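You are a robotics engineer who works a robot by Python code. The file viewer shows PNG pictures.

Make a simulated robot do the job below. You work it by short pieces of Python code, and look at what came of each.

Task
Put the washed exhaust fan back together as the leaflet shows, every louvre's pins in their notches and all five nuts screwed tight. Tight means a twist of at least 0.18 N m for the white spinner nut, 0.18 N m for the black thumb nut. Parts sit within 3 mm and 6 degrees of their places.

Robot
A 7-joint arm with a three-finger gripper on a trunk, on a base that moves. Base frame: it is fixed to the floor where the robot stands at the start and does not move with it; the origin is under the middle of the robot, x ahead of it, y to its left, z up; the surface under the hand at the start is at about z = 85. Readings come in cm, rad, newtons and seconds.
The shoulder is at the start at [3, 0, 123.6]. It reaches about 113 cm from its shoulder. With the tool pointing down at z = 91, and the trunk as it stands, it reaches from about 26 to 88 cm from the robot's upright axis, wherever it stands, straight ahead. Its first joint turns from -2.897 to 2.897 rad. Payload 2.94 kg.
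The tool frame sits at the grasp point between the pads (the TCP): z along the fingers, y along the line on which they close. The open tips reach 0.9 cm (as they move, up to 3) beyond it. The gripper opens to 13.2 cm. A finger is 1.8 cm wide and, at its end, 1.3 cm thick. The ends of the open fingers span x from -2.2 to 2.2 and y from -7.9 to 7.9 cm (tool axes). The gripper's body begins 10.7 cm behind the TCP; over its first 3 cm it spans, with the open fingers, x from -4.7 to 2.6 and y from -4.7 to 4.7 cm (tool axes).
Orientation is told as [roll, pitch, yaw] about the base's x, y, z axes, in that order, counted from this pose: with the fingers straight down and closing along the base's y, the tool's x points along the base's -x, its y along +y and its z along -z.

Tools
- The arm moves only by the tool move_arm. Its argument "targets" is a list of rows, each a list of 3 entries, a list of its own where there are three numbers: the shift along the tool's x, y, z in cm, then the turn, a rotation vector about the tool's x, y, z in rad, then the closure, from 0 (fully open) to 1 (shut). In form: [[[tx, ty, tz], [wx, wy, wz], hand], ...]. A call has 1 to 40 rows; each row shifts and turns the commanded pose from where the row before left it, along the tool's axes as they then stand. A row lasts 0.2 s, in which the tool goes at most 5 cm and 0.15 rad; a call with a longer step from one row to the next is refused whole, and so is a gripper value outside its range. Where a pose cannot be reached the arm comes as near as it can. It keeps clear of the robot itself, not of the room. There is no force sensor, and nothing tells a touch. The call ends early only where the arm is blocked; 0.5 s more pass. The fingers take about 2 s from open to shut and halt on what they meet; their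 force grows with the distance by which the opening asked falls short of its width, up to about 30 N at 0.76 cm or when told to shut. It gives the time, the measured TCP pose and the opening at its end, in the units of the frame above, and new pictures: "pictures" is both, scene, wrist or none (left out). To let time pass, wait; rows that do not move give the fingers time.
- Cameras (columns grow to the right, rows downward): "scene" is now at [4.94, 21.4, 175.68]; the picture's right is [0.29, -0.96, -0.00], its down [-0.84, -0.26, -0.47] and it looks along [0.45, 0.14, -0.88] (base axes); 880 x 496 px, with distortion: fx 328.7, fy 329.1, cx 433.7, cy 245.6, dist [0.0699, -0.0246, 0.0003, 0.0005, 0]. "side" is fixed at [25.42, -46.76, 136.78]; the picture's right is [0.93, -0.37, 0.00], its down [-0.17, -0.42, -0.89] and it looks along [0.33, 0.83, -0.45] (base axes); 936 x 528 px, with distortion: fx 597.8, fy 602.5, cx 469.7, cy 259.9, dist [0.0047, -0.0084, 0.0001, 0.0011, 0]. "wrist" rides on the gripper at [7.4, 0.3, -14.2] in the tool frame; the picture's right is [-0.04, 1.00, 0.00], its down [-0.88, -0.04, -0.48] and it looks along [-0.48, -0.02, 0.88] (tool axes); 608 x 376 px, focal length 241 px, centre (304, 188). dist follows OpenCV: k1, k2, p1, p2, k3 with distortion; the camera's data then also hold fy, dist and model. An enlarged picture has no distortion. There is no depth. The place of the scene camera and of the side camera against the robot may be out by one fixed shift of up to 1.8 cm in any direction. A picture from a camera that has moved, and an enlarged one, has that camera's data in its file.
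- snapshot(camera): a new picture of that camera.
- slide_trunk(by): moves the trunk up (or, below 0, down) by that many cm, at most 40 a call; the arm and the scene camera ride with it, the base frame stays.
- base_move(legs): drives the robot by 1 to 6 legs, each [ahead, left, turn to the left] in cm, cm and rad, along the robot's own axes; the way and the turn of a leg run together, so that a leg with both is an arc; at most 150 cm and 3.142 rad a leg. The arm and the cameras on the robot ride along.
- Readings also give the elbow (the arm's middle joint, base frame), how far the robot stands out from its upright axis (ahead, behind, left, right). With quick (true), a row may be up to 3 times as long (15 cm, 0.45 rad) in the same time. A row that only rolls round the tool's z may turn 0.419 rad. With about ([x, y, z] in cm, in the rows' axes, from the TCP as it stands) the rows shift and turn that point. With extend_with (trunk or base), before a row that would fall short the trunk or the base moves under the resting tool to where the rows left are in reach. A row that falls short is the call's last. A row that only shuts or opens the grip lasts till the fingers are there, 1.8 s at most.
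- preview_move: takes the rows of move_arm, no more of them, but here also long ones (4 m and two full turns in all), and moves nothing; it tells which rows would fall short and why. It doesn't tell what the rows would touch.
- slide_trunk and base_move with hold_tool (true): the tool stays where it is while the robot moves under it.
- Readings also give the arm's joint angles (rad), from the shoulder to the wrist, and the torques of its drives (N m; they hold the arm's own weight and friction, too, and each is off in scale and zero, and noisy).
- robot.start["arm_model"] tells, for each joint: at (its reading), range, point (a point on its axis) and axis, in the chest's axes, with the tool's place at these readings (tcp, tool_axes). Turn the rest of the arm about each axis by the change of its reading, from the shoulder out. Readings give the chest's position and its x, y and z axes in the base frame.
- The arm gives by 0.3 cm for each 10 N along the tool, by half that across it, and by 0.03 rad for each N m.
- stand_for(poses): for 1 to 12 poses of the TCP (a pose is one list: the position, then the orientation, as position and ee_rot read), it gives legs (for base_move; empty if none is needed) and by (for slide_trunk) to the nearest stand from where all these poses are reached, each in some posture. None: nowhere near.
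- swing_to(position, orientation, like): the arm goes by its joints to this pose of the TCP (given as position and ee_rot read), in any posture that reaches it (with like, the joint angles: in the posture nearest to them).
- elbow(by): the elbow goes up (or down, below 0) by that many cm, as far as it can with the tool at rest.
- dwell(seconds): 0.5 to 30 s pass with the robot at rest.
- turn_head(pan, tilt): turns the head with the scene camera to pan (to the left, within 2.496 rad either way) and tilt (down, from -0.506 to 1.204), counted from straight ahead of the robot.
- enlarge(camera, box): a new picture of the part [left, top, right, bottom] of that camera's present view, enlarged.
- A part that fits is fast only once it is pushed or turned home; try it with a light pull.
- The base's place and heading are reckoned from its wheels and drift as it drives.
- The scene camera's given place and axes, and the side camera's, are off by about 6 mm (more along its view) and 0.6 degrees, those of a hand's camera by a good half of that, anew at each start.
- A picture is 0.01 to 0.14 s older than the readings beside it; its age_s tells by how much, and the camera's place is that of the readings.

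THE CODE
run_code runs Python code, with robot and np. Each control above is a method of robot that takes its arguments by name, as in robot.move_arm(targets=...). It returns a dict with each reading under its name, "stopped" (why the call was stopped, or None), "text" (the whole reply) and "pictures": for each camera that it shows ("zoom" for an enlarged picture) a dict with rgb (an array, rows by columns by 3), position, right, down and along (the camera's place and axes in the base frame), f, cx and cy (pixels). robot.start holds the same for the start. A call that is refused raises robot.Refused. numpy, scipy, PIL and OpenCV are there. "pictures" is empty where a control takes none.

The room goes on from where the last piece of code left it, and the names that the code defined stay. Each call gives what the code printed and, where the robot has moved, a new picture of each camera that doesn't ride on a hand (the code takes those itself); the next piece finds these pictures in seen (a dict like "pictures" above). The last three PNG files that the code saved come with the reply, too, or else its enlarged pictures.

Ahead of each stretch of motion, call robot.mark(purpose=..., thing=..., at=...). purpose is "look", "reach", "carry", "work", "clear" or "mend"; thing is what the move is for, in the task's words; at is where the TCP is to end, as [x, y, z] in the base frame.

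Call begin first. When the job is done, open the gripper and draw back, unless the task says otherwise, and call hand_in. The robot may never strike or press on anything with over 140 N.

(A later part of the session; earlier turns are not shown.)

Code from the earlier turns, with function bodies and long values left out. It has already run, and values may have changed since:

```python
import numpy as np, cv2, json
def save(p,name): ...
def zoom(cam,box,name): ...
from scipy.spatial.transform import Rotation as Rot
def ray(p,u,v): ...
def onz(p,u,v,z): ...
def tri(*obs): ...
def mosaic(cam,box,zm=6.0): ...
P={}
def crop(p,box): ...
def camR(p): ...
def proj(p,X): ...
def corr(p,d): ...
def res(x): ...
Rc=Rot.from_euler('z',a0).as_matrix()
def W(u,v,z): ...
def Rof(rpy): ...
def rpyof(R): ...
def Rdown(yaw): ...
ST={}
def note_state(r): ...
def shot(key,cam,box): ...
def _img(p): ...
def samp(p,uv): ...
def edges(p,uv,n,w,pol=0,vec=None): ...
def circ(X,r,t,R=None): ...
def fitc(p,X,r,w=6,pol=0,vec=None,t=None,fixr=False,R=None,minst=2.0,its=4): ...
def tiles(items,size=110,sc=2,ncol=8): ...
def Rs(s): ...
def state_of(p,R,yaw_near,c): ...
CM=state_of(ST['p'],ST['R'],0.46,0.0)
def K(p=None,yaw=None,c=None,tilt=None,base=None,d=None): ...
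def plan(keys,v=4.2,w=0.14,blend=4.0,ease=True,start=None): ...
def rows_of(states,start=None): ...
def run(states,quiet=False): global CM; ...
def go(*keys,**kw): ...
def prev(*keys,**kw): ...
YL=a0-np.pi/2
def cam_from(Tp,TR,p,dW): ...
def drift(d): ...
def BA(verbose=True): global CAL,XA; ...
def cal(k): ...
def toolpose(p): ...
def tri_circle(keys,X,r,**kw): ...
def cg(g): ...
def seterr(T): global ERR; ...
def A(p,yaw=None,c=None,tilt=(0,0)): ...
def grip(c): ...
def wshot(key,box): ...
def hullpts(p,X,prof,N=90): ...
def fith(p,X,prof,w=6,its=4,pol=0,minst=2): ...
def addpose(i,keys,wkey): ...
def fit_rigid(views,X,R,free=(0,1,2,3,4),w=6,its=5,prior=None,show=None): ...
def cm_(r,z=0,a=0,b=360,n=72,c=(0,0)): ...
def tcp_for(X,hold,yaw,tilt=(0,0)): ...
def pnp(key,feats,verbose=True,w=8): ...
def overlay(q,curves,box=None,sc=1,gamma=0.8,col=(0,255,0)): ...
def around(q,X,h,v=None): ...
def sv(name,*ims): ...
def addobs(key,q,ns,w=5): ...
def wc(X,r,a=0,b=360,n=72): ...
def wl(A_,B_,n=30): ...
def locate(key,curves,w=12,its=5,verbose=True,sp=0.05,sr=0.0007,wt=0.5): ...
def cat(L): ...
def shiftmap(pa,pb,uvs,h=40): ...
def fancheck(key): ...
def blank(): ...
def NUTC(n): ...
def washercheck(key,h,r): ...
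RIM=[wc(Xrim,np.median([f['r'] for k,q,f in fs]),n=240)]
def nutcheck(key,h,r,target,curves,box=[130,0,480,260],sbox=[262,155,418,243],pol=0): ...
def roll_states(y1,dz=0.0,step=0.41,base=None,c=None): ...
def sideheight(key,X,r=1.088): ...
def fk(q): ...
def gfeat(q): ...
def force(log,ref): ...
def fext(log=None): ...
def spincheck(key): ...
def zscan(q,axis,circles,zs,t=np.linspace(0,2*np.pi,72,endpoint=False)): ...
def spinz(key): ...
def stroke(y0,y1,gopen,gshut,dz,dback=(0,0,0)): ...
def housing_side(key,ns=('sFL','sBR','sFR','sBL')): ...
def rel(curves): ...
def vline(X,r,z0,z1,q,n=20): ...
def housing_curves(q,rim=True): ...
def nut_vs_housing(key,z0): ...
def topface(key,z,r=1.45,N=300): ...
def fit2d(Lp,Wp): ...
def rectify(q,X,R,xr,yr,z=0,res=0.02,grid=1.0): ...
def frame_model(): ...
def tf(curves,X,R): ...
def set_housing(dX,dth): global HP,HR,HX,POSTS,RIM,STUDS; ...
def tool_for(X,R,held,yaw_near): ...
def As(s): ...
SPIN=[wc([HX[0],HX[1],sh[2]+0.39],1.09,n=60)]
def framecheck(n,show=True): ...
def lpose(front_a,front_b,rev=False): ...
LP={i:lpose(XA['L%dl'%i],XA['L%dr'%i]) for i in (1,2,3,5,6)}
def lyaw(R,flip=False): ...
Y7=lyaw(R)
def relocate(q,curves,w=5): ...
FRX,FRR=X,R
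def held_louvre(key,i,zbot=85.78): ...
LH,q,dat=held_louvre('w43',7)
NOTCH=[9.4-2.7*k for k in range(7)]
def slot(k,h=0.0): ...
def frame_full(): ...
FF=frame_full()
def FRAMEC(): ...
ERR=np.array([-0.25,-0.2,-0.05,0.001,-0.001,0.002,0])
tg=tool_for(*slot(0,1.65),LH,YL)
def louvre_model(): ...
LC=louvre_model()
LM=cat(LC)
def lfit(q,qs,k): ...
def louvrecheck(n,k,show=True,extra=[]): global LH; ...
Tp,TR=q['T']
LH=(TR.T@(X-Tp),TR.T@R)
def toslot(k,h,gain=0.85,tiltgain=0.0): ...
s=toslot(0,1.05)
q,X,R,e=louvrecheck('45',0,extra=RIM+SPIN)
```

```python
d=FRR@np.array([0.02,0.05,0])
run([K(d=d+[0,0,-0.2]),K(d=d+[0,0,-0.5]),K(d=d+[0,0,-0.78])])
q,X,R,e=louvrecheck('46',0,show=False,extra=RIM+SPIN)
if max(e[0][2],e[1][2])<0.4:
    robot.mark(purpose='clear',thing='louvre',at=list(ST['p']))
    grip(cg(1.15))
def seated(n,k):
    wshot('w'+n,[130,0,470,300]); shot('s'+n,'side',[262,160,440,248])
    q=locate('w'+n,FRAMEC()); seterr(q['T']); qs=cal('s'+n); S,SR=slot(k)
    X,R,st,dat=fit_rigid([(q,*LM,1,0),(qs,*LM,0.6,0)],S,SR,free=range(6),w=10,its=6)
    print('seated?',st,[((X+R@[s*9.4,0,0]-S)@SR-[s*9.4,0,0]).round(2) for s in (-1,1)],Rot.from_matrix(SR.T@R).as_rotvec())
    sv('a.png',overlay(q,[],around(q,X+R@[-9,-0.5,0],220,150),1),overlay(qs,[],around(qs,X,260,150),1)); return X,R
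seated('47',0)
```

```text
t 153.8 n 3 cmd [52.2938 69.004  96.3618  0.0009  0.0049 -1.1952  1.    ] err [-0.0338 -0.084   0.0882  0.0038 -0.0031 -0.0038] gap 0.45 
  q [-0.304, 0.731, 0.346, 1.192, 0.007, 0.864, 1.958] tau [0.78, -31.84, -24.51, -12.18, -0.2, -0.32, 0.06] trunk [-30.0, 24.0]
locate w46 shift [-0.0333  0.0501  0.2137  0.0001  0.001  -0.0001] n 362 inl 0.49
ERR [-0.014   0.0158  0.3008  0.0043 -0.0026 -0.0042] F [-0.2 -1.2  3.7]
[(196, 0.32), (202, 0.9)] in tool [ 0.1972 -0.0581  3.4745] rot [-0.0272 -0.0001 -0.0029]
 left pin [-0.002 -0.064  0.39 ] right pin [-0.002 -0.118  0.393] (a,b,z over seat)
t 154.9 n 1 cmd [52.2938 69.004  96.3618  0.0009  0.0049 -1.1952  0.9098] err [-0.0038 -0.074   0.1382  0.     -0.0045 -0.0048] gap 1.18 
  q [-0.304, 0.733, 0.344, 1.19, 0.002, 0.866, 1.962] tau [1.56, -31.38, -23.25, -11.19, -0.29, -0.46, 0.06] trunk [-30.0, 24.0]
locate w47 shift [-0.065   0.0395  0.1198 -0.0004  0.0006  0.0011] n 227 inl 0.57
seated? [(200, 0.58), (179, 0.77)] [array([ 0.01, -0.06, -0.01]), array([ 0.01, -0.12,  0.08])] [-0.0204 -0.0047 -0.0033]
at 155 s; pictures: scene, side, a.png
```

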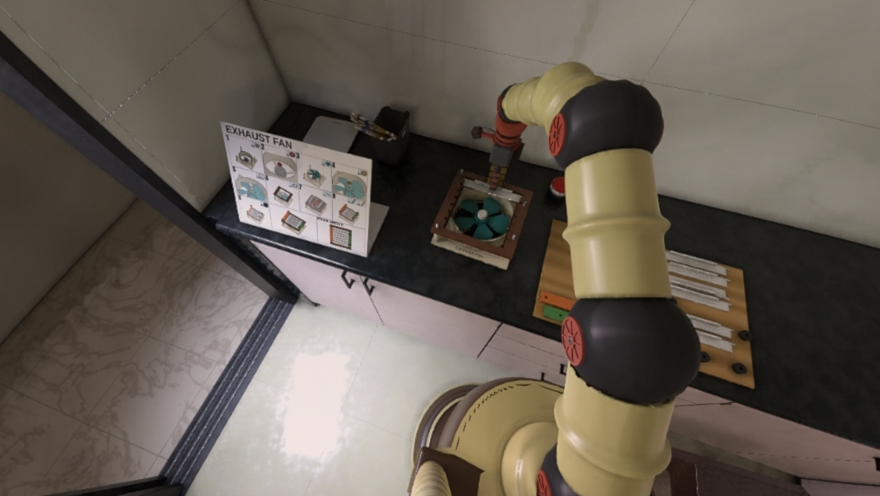

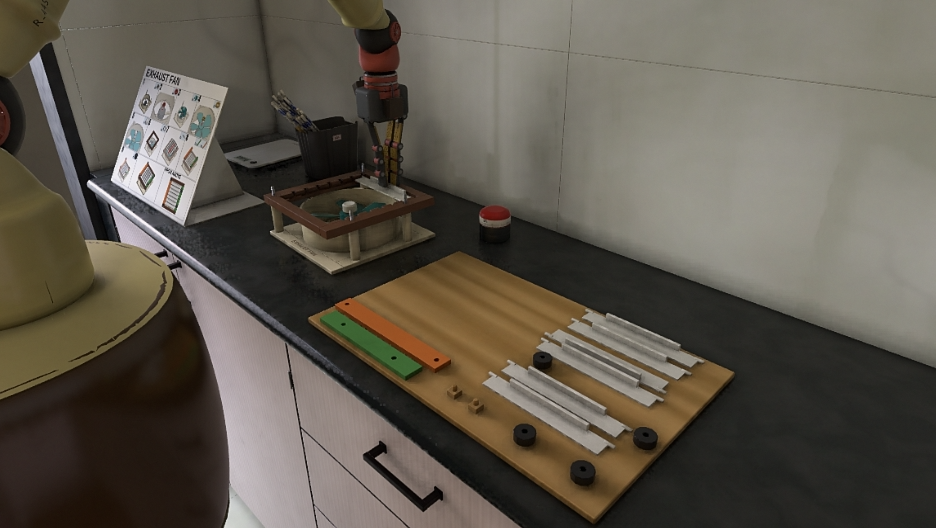

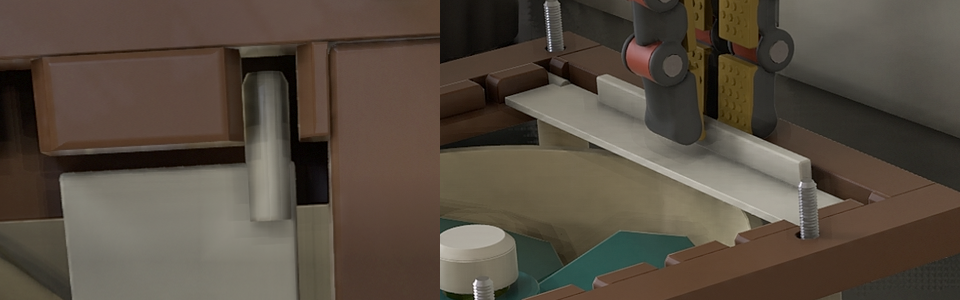

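```python
q47=locate('w47',FRAMEC(),verbose=False); im47=cv2.resize(overlay(q47,[cat(FRAMEC())[0]],(0,0,1500,1000)),None,fx=0.8,fy=0.8,interpolation=cv2.INTER_AREA)
TRAYL=set([1,2,3,4,5,6])
def trayc(): return [c for i in TRAYL for c in tf(LC,*LP[i])]+[c for n in ('n1','n2','n3','n4') for c in NUTC(n)]
def to_louvre(i,n,flip=False,gap=1.3,dw=0.0,yaw_near=YL,hover=90.9):
    global ERR
    X,R=LP[i]; y=lyaw(R,flip); y+=2*np.pi*np.round((yaw_near-y)/(2*np.pi)); X=X+R[:,1]*dw
    robot.mark(purpose='reach',thing='louvre',at=[X[0],X[1],89.0])
    ERR=np.array([ERR[0]*0.5-0.1,ERR[1]*0.5-0.1,0.05,0.001,0,0,0]); y0=CM[5]
    go(K(p=[CM[0],CM[1],100.5]),K(p=(CM[:3]*0.55+X*0.45)*[1,1,0]+[0,0,100.8],yaw=y0+(y-y0)*0.5,c=cg(gap)),A([X[0],X[1],95.5],y0+(y-y0)*0.95,cg(gap)),A([X[0],X[1],hover],y,cg(gap)),v=4.5,w=0.147)
    wshot('w'+n,[150,0,460,300]); q=locate('w'+n,trayc()); Tp,TR=q['T']; print('ERR',seterr(q['T'])[:6],'tool in louvre',(Tp-LP[i][0])@R)
    return q,y
def pinch(i,n,y,z=88.95,gap=1.1):
    global LH
    X,R=LP[i]; go(A([X[0],X[1],z],y,cg(gap)),v=1.2); grip(1.0)
    TRAYL.discard(i); wshot('w'+n,[150,0,460,300]); q=locate('w'+n,trayc()); Tp,TR=q['T']; seterr(q['T'])
    X2,R2,st,dat=fit_rigid([(q,*LM,1,0)],X,R,free=(0,1,5),w=14,its=6); LH=(TR.T@(X2-Tp),TR.T@R2); print('held',LH[0],'moved',(X2-X)@Rc,st,'F',fext()[0].round(1))
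    return overlay(q,[dat[0][2]],(500,0,1400,1750),0.3)
q,y=to_louvre(6,'48'); im=pinch(6,'49',y)
sv('a.png',im47,im)
```

```text
t 159.5 n 17 cmd [75.8736 13.6381 90.85   -0.001   0.     -1.1504  0.8985] err [-0.0336 -0.2181  0.19    0.0032 -0.0001  0.0004] gap 1.33 
  q [0.539, 0.904, 0.325, 1.021, 0.005, 0.887, 1.066] tau [1.01, -35.68, -26.14, -12.84, -0.09, -0.1, 0.02] trunk [-30.0, 24.0]
locate w48 shift [-0.0192  0.0055 -0.1216  0.0007  0.0002 -0.0003] n 702 inl 0.53
ERR [ 0.0013 -0.2502  0.0499  0.0034 -0.0003  0.0004] tool in louvre [0.1899 0.0115 5.1199]
t 160.9 n 4 cmd [75.7856 13.8068 88.9001 -0.0034  0.0003 -1.1508  0.9136] err [-0.1056 -0.2168  0.0199 -0.0005  0.0035  0.0008] gap 1.17 
  q [0.534, 0.932, 0.332, 1.007, -0.002, 0.867, 1.077] tau [0.88, -34.53, -24.83, -11.8, -0.1, -0.6, 0.07] trunk [-30.0, 24.0]
t 162.1 n 1 cmd [75.7856 13.8068 88.9001 -0.0034  0.0003 -1.1508  1.    ] err [-0.1056 -0.1768 -0.0801  0.0013  0.0043  0.0008] gap 0.5 
  q [0.534, 0.944, 0.298, 1.035, -0.002, 0.86, 1.077] tau [0.91, -35.6, -25.1, -11.9, -0.13, -0.19, -0.02] trunk [-30.0, 24.0]
locate w49 shift [-0.0389  0.0848 -0.0262  0.0008  0.0001 -0.0005] n 452 inl 0.52
held [-0.1819 -0.0238  3.0674] moved [-0.044  -0.0104  0.    ] [(195, 0.86)] F [ 1.2 -0.5  2.1]
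at 162 s; pictures: scene, side, a.png
```

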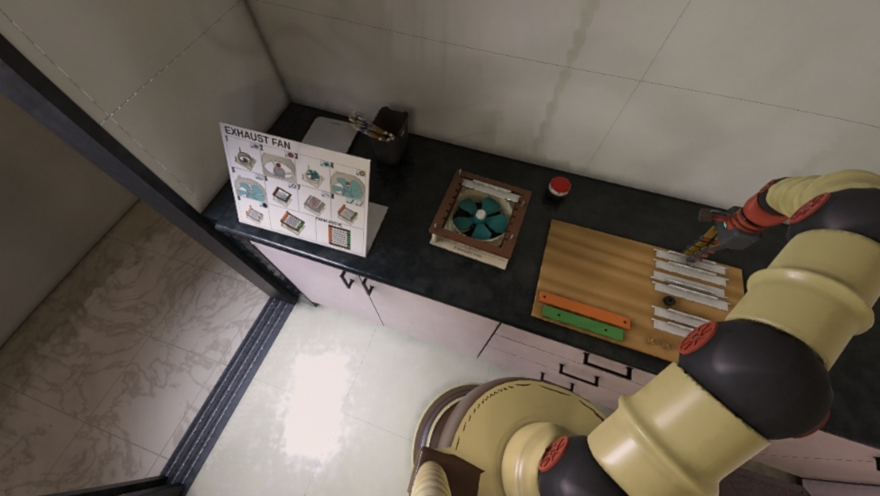

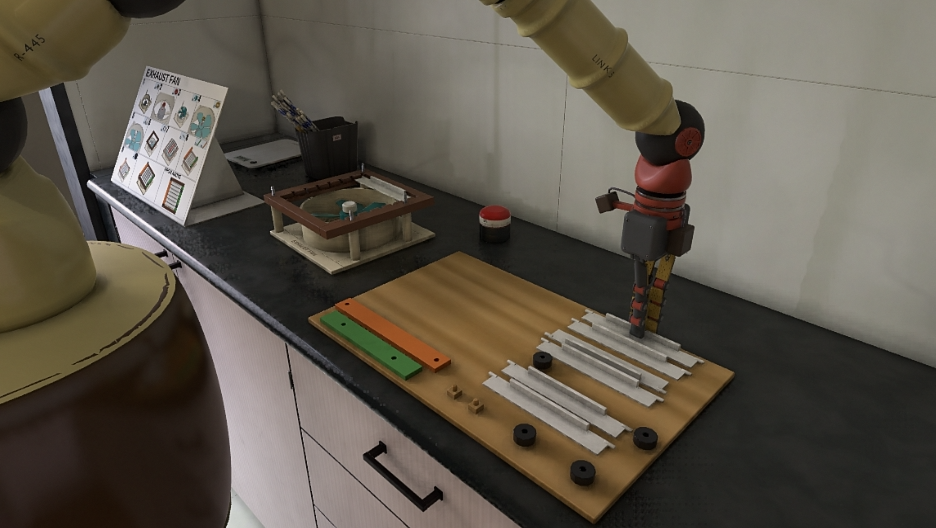

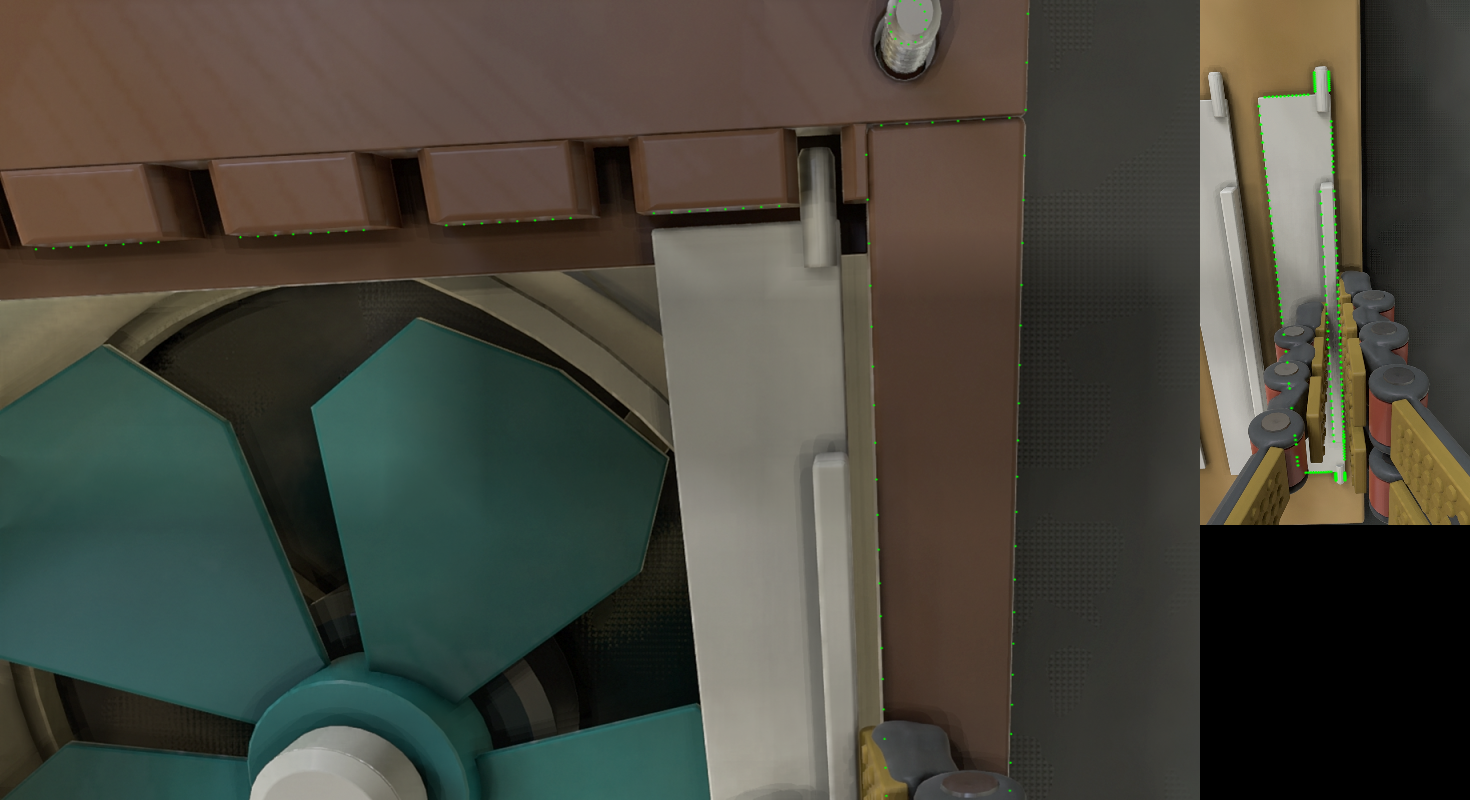

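```python
NOTCH=[9.35-2.7*k for k in range(7)]; FF=frame_full()
def carry_louvre(k,n,hover=1.55):
    global ERR
    ERR=np.array([0.0,-0.1,0.08,0.004,-0.002,-0.002,0]); tg=tool_for(*slot(k,hover),LH,YL); tg[3:5]=0
    robot.mark(purpose='carry',thing='louvre',at=[tg[0],tg[1],tg[2]-hover])
    y0=CM[5]; p0=CM[:3].copy(); mid=p0*0.72+tg[:3]*0.28; pre=tg[:3]+(p0-tg[:3])*0.08
    go(K(d=[0,0,4.0]),K(p=[mid[0],mid[1],100.3],yaw=y0+(tg[5]-y0)*0.4),As(K(base=tg,p=[pre[0],pre[1],100.9])),As(K(base=tg,d=[0,0,1.8])),As(tg),v=4.5,w=0.147,blend=3)
    return louvrecheck(n,k,extra=RIM)
def lower_louvre(k,n):
    s=toslot(k,1.03); run([CM+(s-CM)*np.array([1,1,0.5,1,1,1,1]),s]); return louvrecheck(n,k,extra=RIM)
def drop_louvre(k,n,e):
    m=(e[0]+e[1])/2; d=FRR@np.array([-0.7*m[0],-0.7*m[1],0]); h=m[2]-0.12
    run([K(d=d+[0,0,-h*f]) for f in (0.2,0.5,0.8,1.0)])
    q,X,R,e=louvrecheck(n,k,show=False)
    if max(e[0][2],e[1][2])<0.4:
        robot.mark(purpose='clear',thing='louvre',at=list(ST['p'])); grip(cg(1.15)); seated(n+'s',k); return True
    print('NOT DOWN'); return False
q,X,R,e=carry_louvre(1,'50')
q,X,R,e=lower_louvre(1,'51')
```

```text
t 166.6 n 17 cmd [49.6406 68.5061 97.3348 -0.004   0.002  -1.1961  1.    ] err [-0.0606 -0.4161  0.0452  0.007  -0.0041 -0.0009] gap 0.5 
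  q [-0.325, 0.658, 0.379, 1.265, 0.002, 0.833, 1.979] tau [1.1, -32.0, -25.52, -12.68, -0.18, -0.1, 0.02] trunk [-30.0, 24.0]
locate w50 shift [0.0056 0.1486 0.0248 0.0003 0.0001 0.0007] n 336 inl 0.52
ERR [-0.0343 -0.211   0.0523  0.0063 -0.0036  0.0003] F [ 0.1 -0.2  0.8]
[(185, 0.35), (206, 0.51)] in tool [-0.1753 -0.0554  3.1903] rot [-0.0233  0.0056  0.0004]
 left pin [ 0.078 -0.087  1.451] right pin [ 0.078 -0.081  1.346] (a,b,z over seat)
t 167.4 n 2 cmd [49.6185 68.585  96.9652 -0.004   0.002  -1.1965  1.    ] err [-0.0285 -0.215  -0.0852  0.0053 -0.0026 -0.0005] gap 0.5 
  q [-0.326, 0.665, 0.379, 1.26, 0.002, 0.829, 1.981] tau [0.75, -33.21, -25.19, -11.92, -0.08, -0.27, 0.05] trunk [-30.0, 24.0]
locate w51 shift [-0.0118  0.079   0.1287 -0.0001  0.0006  0.0003] n 348 inl 0.55
ERR [-0.0123 -0.1002  0.1     0.0039 -0.0027  0.0006] F [ 0.2 -0.9  0.7]
[(183, 0.45), (206, 0.59)] in tool [-0.1759 -0.0581  3.248 ] rot [-0.0267  0.0055  0.0002]
 left pin [-0.092 -0.024  1.071] right pin [-0.092 -0.022  0.968] (a,b,z over seat)
at 167 s; pictures: scene, side, a.png
```

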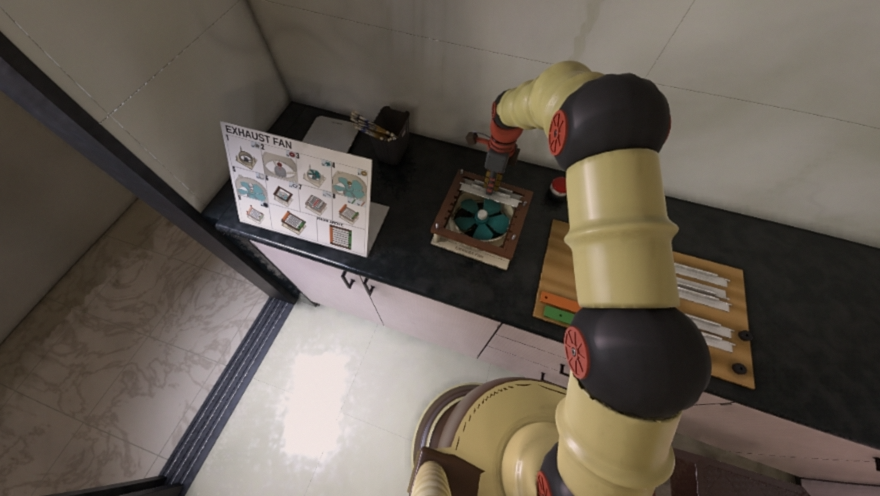

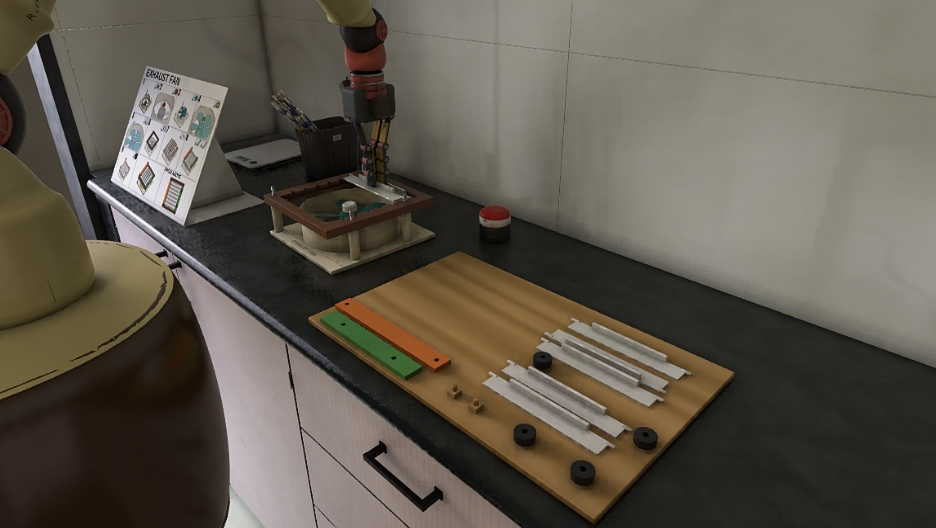

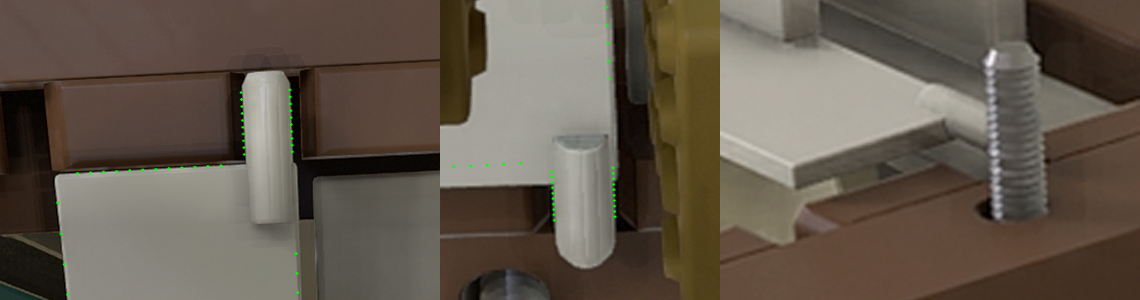

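```python
def drop_louvre(k,n,e):
    m=(e[0]+e[1])/2; d=FRR@np.array([-0.85*m[0],-0.7*m[1],0]); h=m[2]-0.17
    run([K(d=d+[0,0,-h*f]) for f in (0.03,0.35,0.7,1.0)])
    q,X,R,e=louvrecheck(n,k,show=False)
    if max(e[0][2],e[1][2])<0.42:
        robot.mark(purpose='clear',thing='louvre',at=list(ST['p'])); grip(cg(1.15)); seated(n+'s',k); return True
    print('NOT DOWN'); return False
drop_louvre(1,'52',e)
```

```text
t 168.7 n 4 cmd [49.6619 68.5183 96.1157 -0.004   0.002  -1.1965  1.    ] err [-0.1019 -0.0383 -0.1757  0.0062 -0.0022 -0.0005] gap 0.5 
  q [-0.326, 0.677, 0.384, 1.255, 0.002, 0.817, 1.981] tau [1.09, -33.12, -25.13, -12.04, -0.11, -0.28, 0.0] trunk [-30.0, 24.0]
locate w52 shift [ 0.0022  0.0564  0.1195 -0.0003  0.0003  0.0014] n 234 inl 0.72
ERR [ 0.0218  0.0128 -0.0228  0.0051 -0.0023  0.0019] F [-0.1 -0.8  0.8]
[(196, 0.58), (202, 0.58)] in tool [-0.1379 -0.0613  3.2243] rot [-0.0284  0.0009  0.0006]
 left pin [-0.148  0.058  0.079] right pin [-0.148  0.069  0.062] (a,b,z over seat)
t 169.6 n 1 cmd [49.6619 68.5183 96.1157 -0.004   0.002  -1.1965  0.9098] err [-0.1219 -0.0283 -0.1557  0.0053 -0.0026 -0.0005] gap 1.19 
  q [-0.326, 0.679, 0.382, 1.255, 0.002, 0.82, 1.981] tau [0.94, -32.55, -25.37, -12.17, -0.13, -0.21, 0.06] trunk [-30.0, 24.0]
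locate w52s shift [ 0.0172  0.0466  0.119  -0.0005  0.0008  0.0015] n 239 inl 0.79
seated? [(203, 0.34), (189, 0.68)] [array([-0.01,  0.02,  0.02]), array([-0.01,  0.04, -0.01])] [-0.0331  0.0017  0.001 ]
at 170 s; pictures: scene, side, a.png
```

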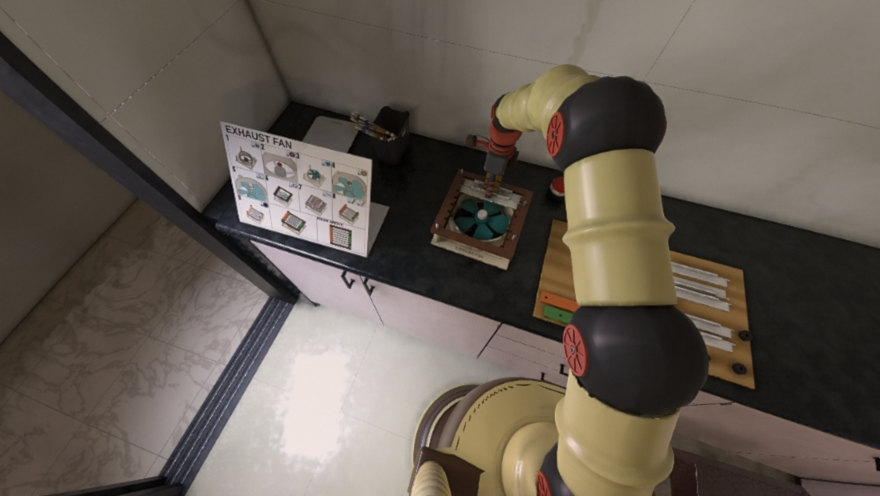

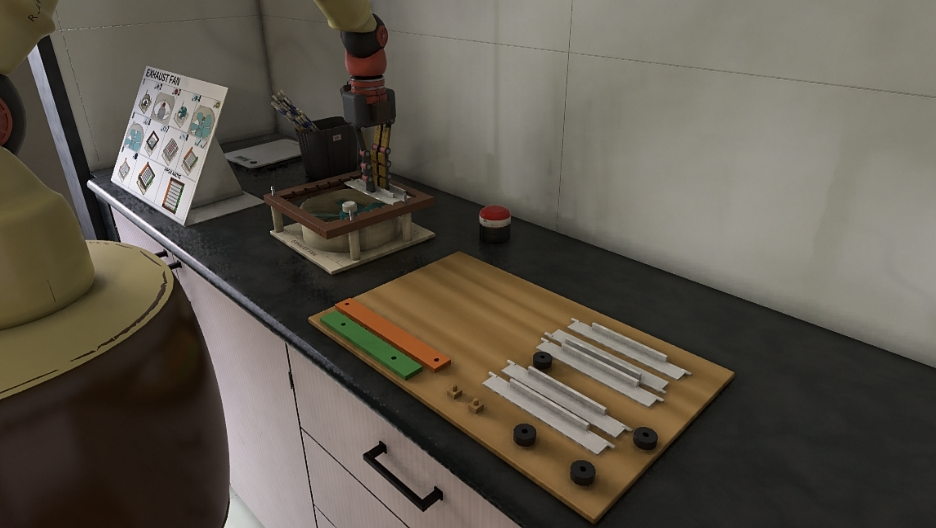

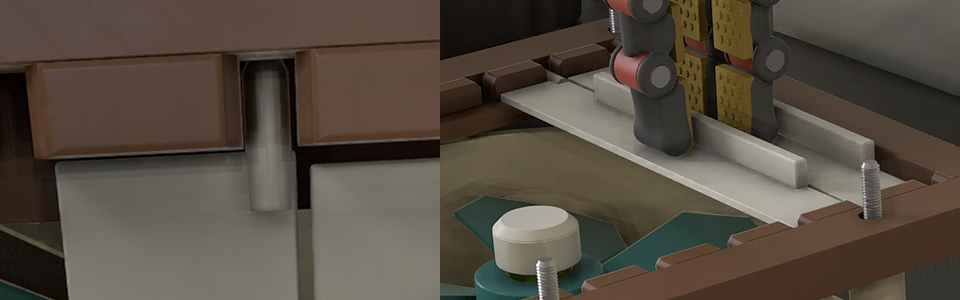

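```python
def lfit(q,qs,k):
    Tp,TR=q['T']
    X,R,st,dat=fit_rigid([(q,*LM,1,0),(qs,*LM,0.25,0)],Tp+TR@LH[0],TR@LH[1],free=range(6),w=6,its=5,prior=np.array([.2,.2,.012,.003,.003,.004]))
    S,SR=slot(k); e=[((X+R@[s*9.4,0,0]-S)@SR-[s*9.4,0,0]) for s in (-1,1)]
    print(st,'in tool',TR.T@(X-Tp),'rot',Rot.from_matrix(SR.T@R).as_rotvec()); print(' left pin',e[0].round(3),'right pin',e[1].round(3),'(a,b,z over seat)')
    return X,R,e
q,y=to_louvre(5,'53'); im=pinch(5,'54',y)
q,X,R,e=carry_louvre(2,'55')
def lower_louvre(k,n,gain=0.6):
    s=toslot(k,1.08,gain); run([CM+(s-CM)*np.array([1,1,0.5,1,1,1,1]),s]); return louvrecheck(n,k,extra=RIM)
q,X,R,e=lower_louvre(2,'56')
```

```text
t 174.2 n 17 cmd [72.5095 12.1329 90.85   -0.001   0.     -1.1511  0.8985] err [-0.1395  0.1571  0.06   -0.0027 -0.0016 -0.0009] gap 1.33 
  q [0.557, 0.806, 0.386, 1.133, -0.002, 0.808, 1.056] tau [1.4, -34.03, -25.99, -12.51, -0.01, -0.1, 0.03] trunk [-30.0, 24.0]
locate w53 shift [-0.0178  0.0044 -0.0698 -0.0004  0.      0.0015] n 505 inl 0.62
ERR [-0.1093  0.1075 -0.0037 -0.0031 -0.0023  0.001 ] tool in louvre [-0.19    0.0658  5.0663]
t 176.0 n 4 cmd [72.5268 11.9326 88.9537  0.0031  0.0023 -1.1522  0.9136] err [-0.0068 -0.2426 -0.0237 -0.0021 -0.0019 -0.0038] gap 1.13 
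  q [0.565, 0.859, 0.354, 1.133, 0.005, 0.791, 1.047] tau [0.42, -33.0, -24.32, -11.28, -0.14, -0.06, 0.09] trunk [-30.0, 24.0]
t 177.0 n 1 cmd [72.5268 11.9326 88.9537  0.0031  0.0023 -1.1522  1.    ] err [-0.1068 -0.0926 -0.1537 -0.0003 -0.0011 -0.0038] gap 0.0 
  q [0.564, 0.857, 0.356, 1.134, 0.005, 0.791, 1.047] tau [1.05, -35.51, -25.73, -11.62, -0.09, -0.11, 0.05] trunk [-30.0, 24.0]
locate w54 shift [-0.0112 -0.0326 -0.0978 -0.0003  0.0002  0.0018] n 451 inl 0.58
held [ 0.3954 -0.0764  2.9904] moved [-0.0935  0.1587  0.    ] [(99, 0.61)] F [ 1.6 -1.  -0.4]
t 181.5 n 17 cmd [47.3848 66.9879 97.2572 -0.004   0.002  -1.1786  1.    ] err [ 0.0952 -0.3079 -0.0872 -0.0035  0.0003 -0.0004] gap 0.0 
  q [-0.332, 0.597, 0.414, 1.335, 0.0, 0.794, 1.972] tau [0.91, -31.55, -24.69, -11.71, -0.09, -0.28, 0.06] trunk [-30.0, 24.0]
locate w55 shift [-0.0441  0.1087  0.2275  0.0003  0.0003  0.    ] n 395 inl 0.58
ERR [ 0.0714 -0.1232  0.1607 -0.0011 -0.0003 -0.0007] F [ 0.6 -0.1  0.6]
[(118, 0.64), (161, 0.78)] in tool [ 0.3758 -0.0841  2.957 ] rot [-0.0006  0.0009 -0.0021]
 left pin [0.086 0.058 1.671] right pin [0.086 0.019 1.653] (a,b,z over seat)
t 182.4 n 2 cmd [47.3429 67.0291 96.6755 -0.004   0.002  -1.1765  1.    ] err [-0.0129 -0.3291 -0.0955 -0.0035  0.0003 -0.0025] gap 0.0 
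  q [-0.333, 0.604, 0.419, 1.333, -0.002, 0.784, 1.974] tau [0.84, -31.59, -24.51, -11.65, -0.16, -0.24, 0.09] trunk [-30.0, 24.0]
locate w56 shift [0.0399 0.1015 0.1496 0.0006 0.0002 0.001 ] n 391 inl 0.69
ERR [ 0.0887 -0.188   0.0553 -0.0013  0.0007 -0.0014] F [0.4 0.2 0.5]
[(139, 0.64), (163, 0.66)] in tool [ 0.3997 -0.0702  2.9758] rot [ 0.0121 -0.0063 -0.0006]
 left pin [0.075 0.023 0.897] right pin [0.075 0.012 1.015] (a,b,z over seat)
at 182 s; pictures: scene, side, a.png
```

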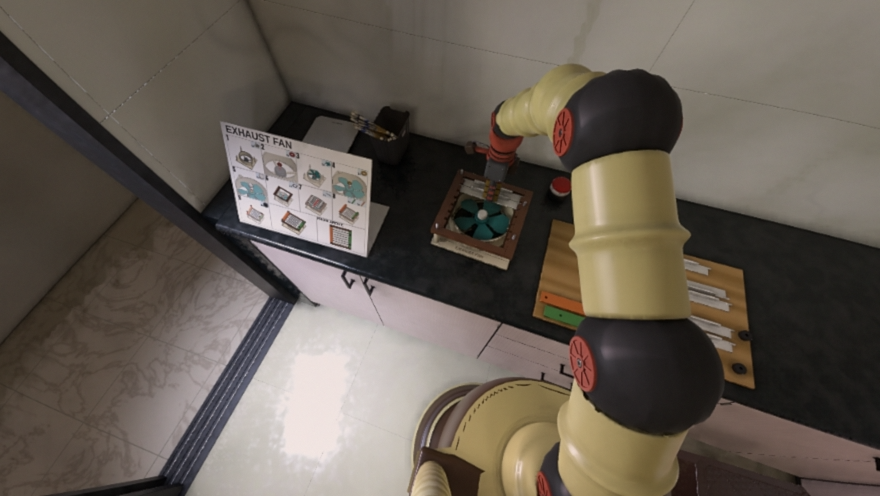

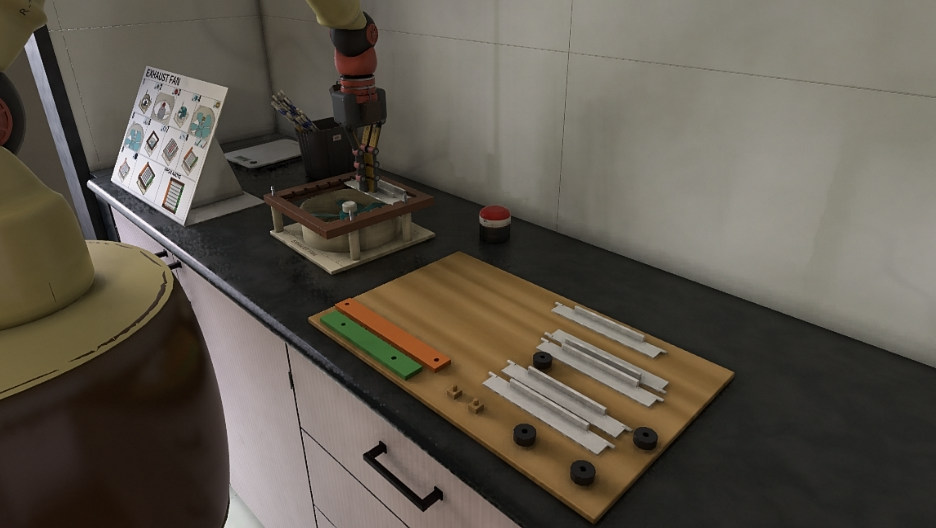

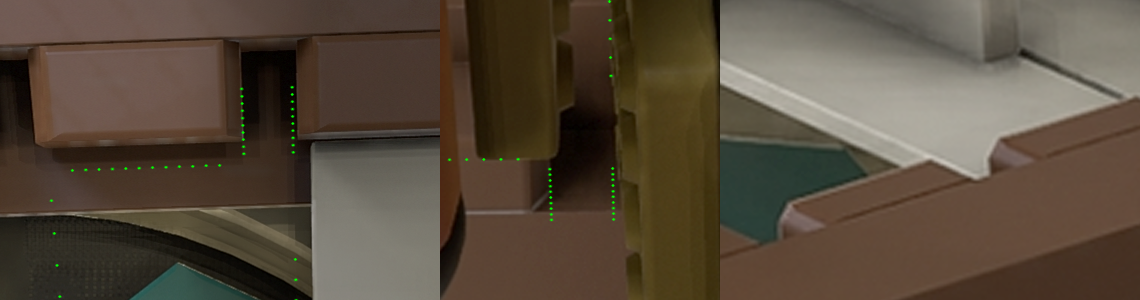

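```python
shot('s57','side',[500,280,720,410]); save(P['s57'],'b.png')
qa,qb=locate('w53',trayc(),verbose=False),cal('w54')
sv('a.png',overlay(qa,[LM[0]@LP[5][1].T+LP[5][0]],(300,0,1500,1790),0.45),overlay(qb,[LM[0]@LP[5][1].T+LP[5][0]],(300,0,1850,1790),0.45))
```

```text
at 182 s; pictures: b.png, a.png
```

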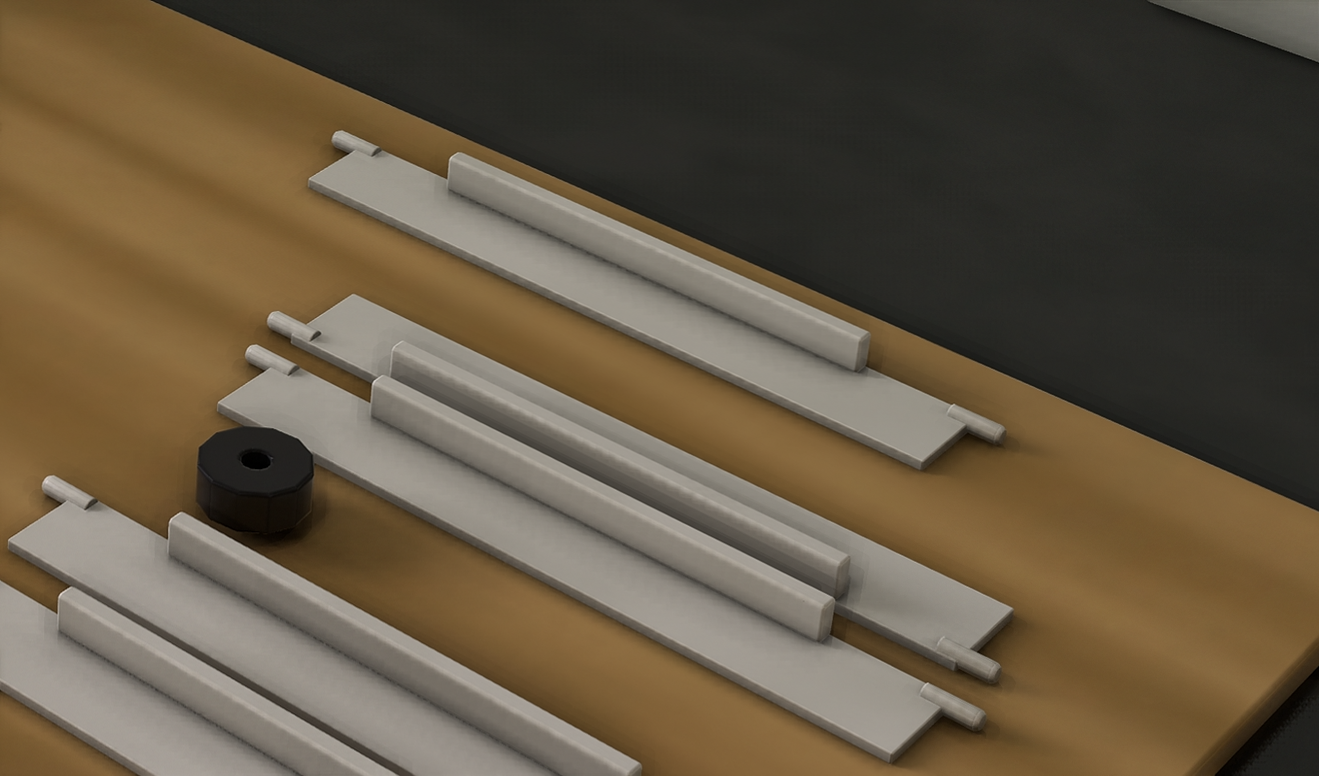

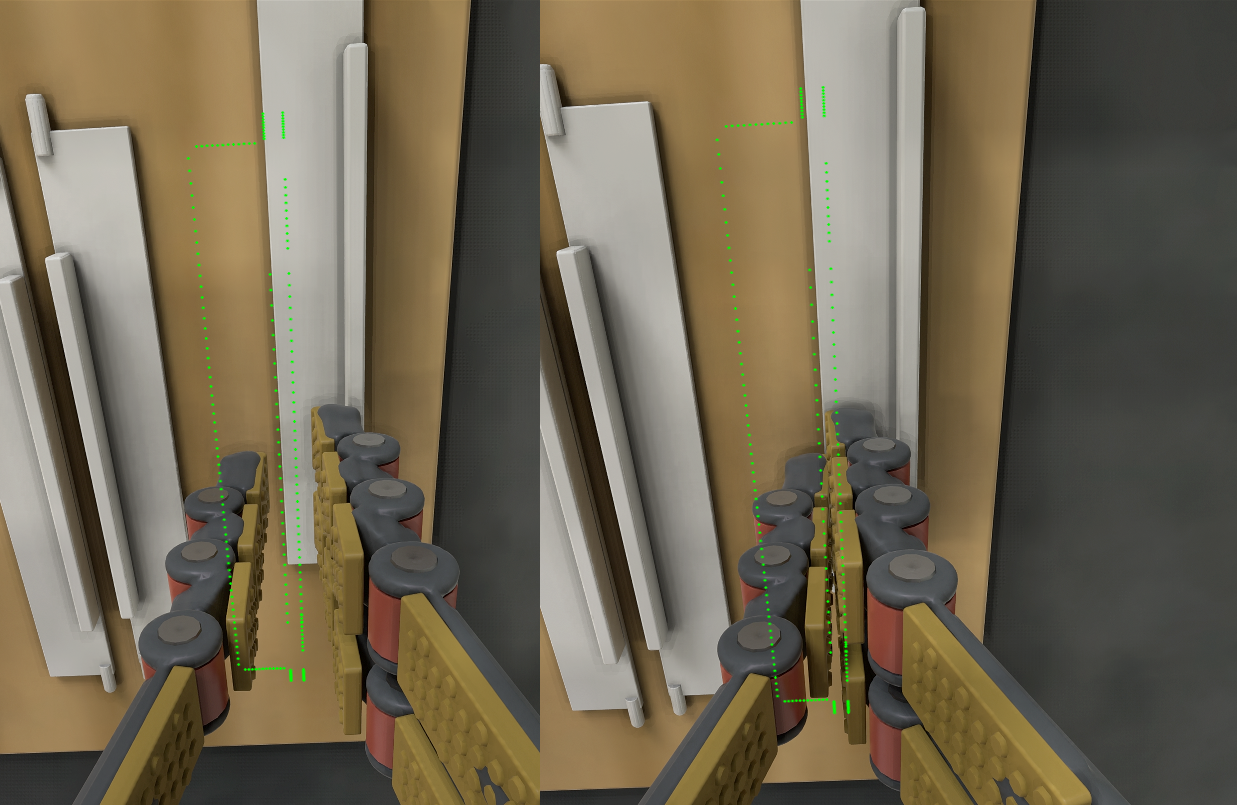

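```python
qs=cal('s57'); old=LP[5]
Xn,Rn=lpose(onz(qs,309,181,86.02),onz(qs,922,464,86.02)); Xn[2]=85.78
X2,R2,st,dat=fit_rigid([(qs,*LM,1,0)],Xn,Rn,free=(0,1,5),w=5); print((X2-old[0])@Rc,lyaw(R2)-lyaw(old[1]),st); LP[5]=(X2,R2); TRAYL.add(5)
def fitq(q,M,T,X,R,free=(0,1,5),w=5):
    X2,R2,st,dat=fit_rigid([(q,M,T,1,0)],X,R,free=free,w=w); _,Mo,e,n,_=dat[0]; r=((proj(q,Mo@R2.T+X2)-e)*n).sum(1); return X2,R2,(np.abs(r)<1.3).sum()/len(M)
def tray_check(key):
    shot(key,'side',[470,285,720,470]); qs=cal(key); out={}
    for i in sorted(TRAYL):
        X2,R2,inl=fitq(qs,*LM,*LP[i]); out[i]=(((X2-LP[i][0])@Rc)[:2].round(2).tolist(),round(inl,2))
    print('tray',out); return out
tray_check('s57b')
def to_louvre(i,n,flip=False,gap=1.3,dw=0.0,yaw_near=YL,hover=90.9,purpose='reach'):
    global ERR
    X,R=LP[i]; y=lyaw(R,flip); y+=2*np.pi*np.round((yaw_near-y)/(2*np.pi)); X=X+R[:,1]*dw
    robot.mark(purpose=purpose,thing='louvre',at=[X[0],X[1],89.0])
    ERR=np.array([ERR[0]*0.5-0.08,ERR[1]*0.5-0.05,0.03,0.001,0,0,0]); y0=CM[5]
    go(K(p=[CM[0],CM[1],100.5]),K(p=(CM[:3]*0.55+X*0.45)*[1,1,0]+[0,0,100.8],yaw=y0+(y-y0)*0.5,c=cg(gap)),A([X[0],X[1],95.5],y0+(y-y0)*0.95,cg(gap)),A([X[0],X[1],hover],y,cg(gap)),v=4.5,w=0.147)
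    wshot('w'+n,[150,0,460,300]); q=locate('w'+n,trayc()); Tp,TR=q['T']; print('ERR',seterr(q['T'])[:6],'tool in louvre',(Tp-LP[i][0])@R)
    X2,R2,inl=fitq(q,*LM,*LP[i],w=8); print('louvre by wrist',((X2-LP[i][0])@Rc).round(2),round(lyaw(R2)-lyaw(R),4),'inl',round(inl,2))
    sv('a.png',overlay(q,[LM[0]@R2.T+X2],(300,0,1500,1790),0.4))
    if inl>0.5: LP[i]=(X2,R2); y+=(lyaw(R2)-lyaw(R)+np.pi)%(2*np.pi)-np.pi
    return q,y,inl>0.5
q,y,ok=to_louvre(5,'58',purpose='mend')
if ok: im=pinch(5,'59',y); sv('b.png',im)
```

```text
[2.1395 4.7299 0.    ] 0.0024278536726227706 [(214, 0.73)]
tray {1: ([0.01, 0.03], np.float64(0.93)), 2: ([0.0, 0.04], np.float64(0.89)), 3: ([0.04, 0.02], np.float64(0.75)), 4: ([0.0, 0.03], np.float64(0.89)), 5: ([0.0, 0.0], np.float64(0.77))}
t 186.7 n 16 cmd [72.5352 17.3747 90.87   -0.001   0.     -1.1487  0.8985] err [-0.0452 -0.3747 -0.17    0.002   0.0026 -0.0033] gap 1.34 
  q [0.49, 0.806, 0.389, 1.133, 0.002, 0.81, 1.119] tau [1.39, -34.31, -26.15, -11.76, -0.01, -0.23, 0.02] trunk [-30.0, 24.0]
locate w58 shift [ 0.0084  0.0158  0.0435  0.0012  0.0001 -0.    ] n 581 inl 0.67
ERR [ 0.0338 -0.276  -0.0908  0.0028  0.0025 -0.0032] tool in louvre [0.1488 0.0092 4.9992]
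louvre by wrist [-0. -0.  0.] 0.0006 inl 0.77
t 188.3 n 4 cmd [72.4654 17.5027 89.0408 -0.0028 -0.0025 -1.1449  0.9136] err [-0.1054 -0.2527 -0.2108  0.0041  0.002   0.0009] gap 1.13 
  q [0.489, 0.843, 0.363, 1.15, 0.002, 0.78, 1.115] tau [1.02, -33.25, -24.25, -11.46, -0.2, -0.34, 0.1] trunk [-30.0, 24.0]
t 189.1 n 1 cmd [72.4654 17.5027 89.0408 -0.0028 -0.0025 -1.1449  1.    ] err [-0.0554 -0.3927 -0.0108  0.0055  0.0037  0.0009] gap 0.47 
  q [0.489, 0.845, 0.363, 1.148, 0.002, 0.782, 1.114] tau [1.28, -34.17, -24.47, -10.9, -0.2, -0.15, 0.06] trunk [-30.0, 24.0]
locate w59 shift [-0.0334 -0.0934 -0.1527  0.0002  0.0001  0.0005] n 383 inl 0.66
held [ 0.0598 -0.0245  3.0393] moved [-0.1888  0.0071  0.    ] [(187, 0.78)] F [ 1.5 -0.3  1.4]
at 189 s; pictures: scene, side, a.png, b.png
```

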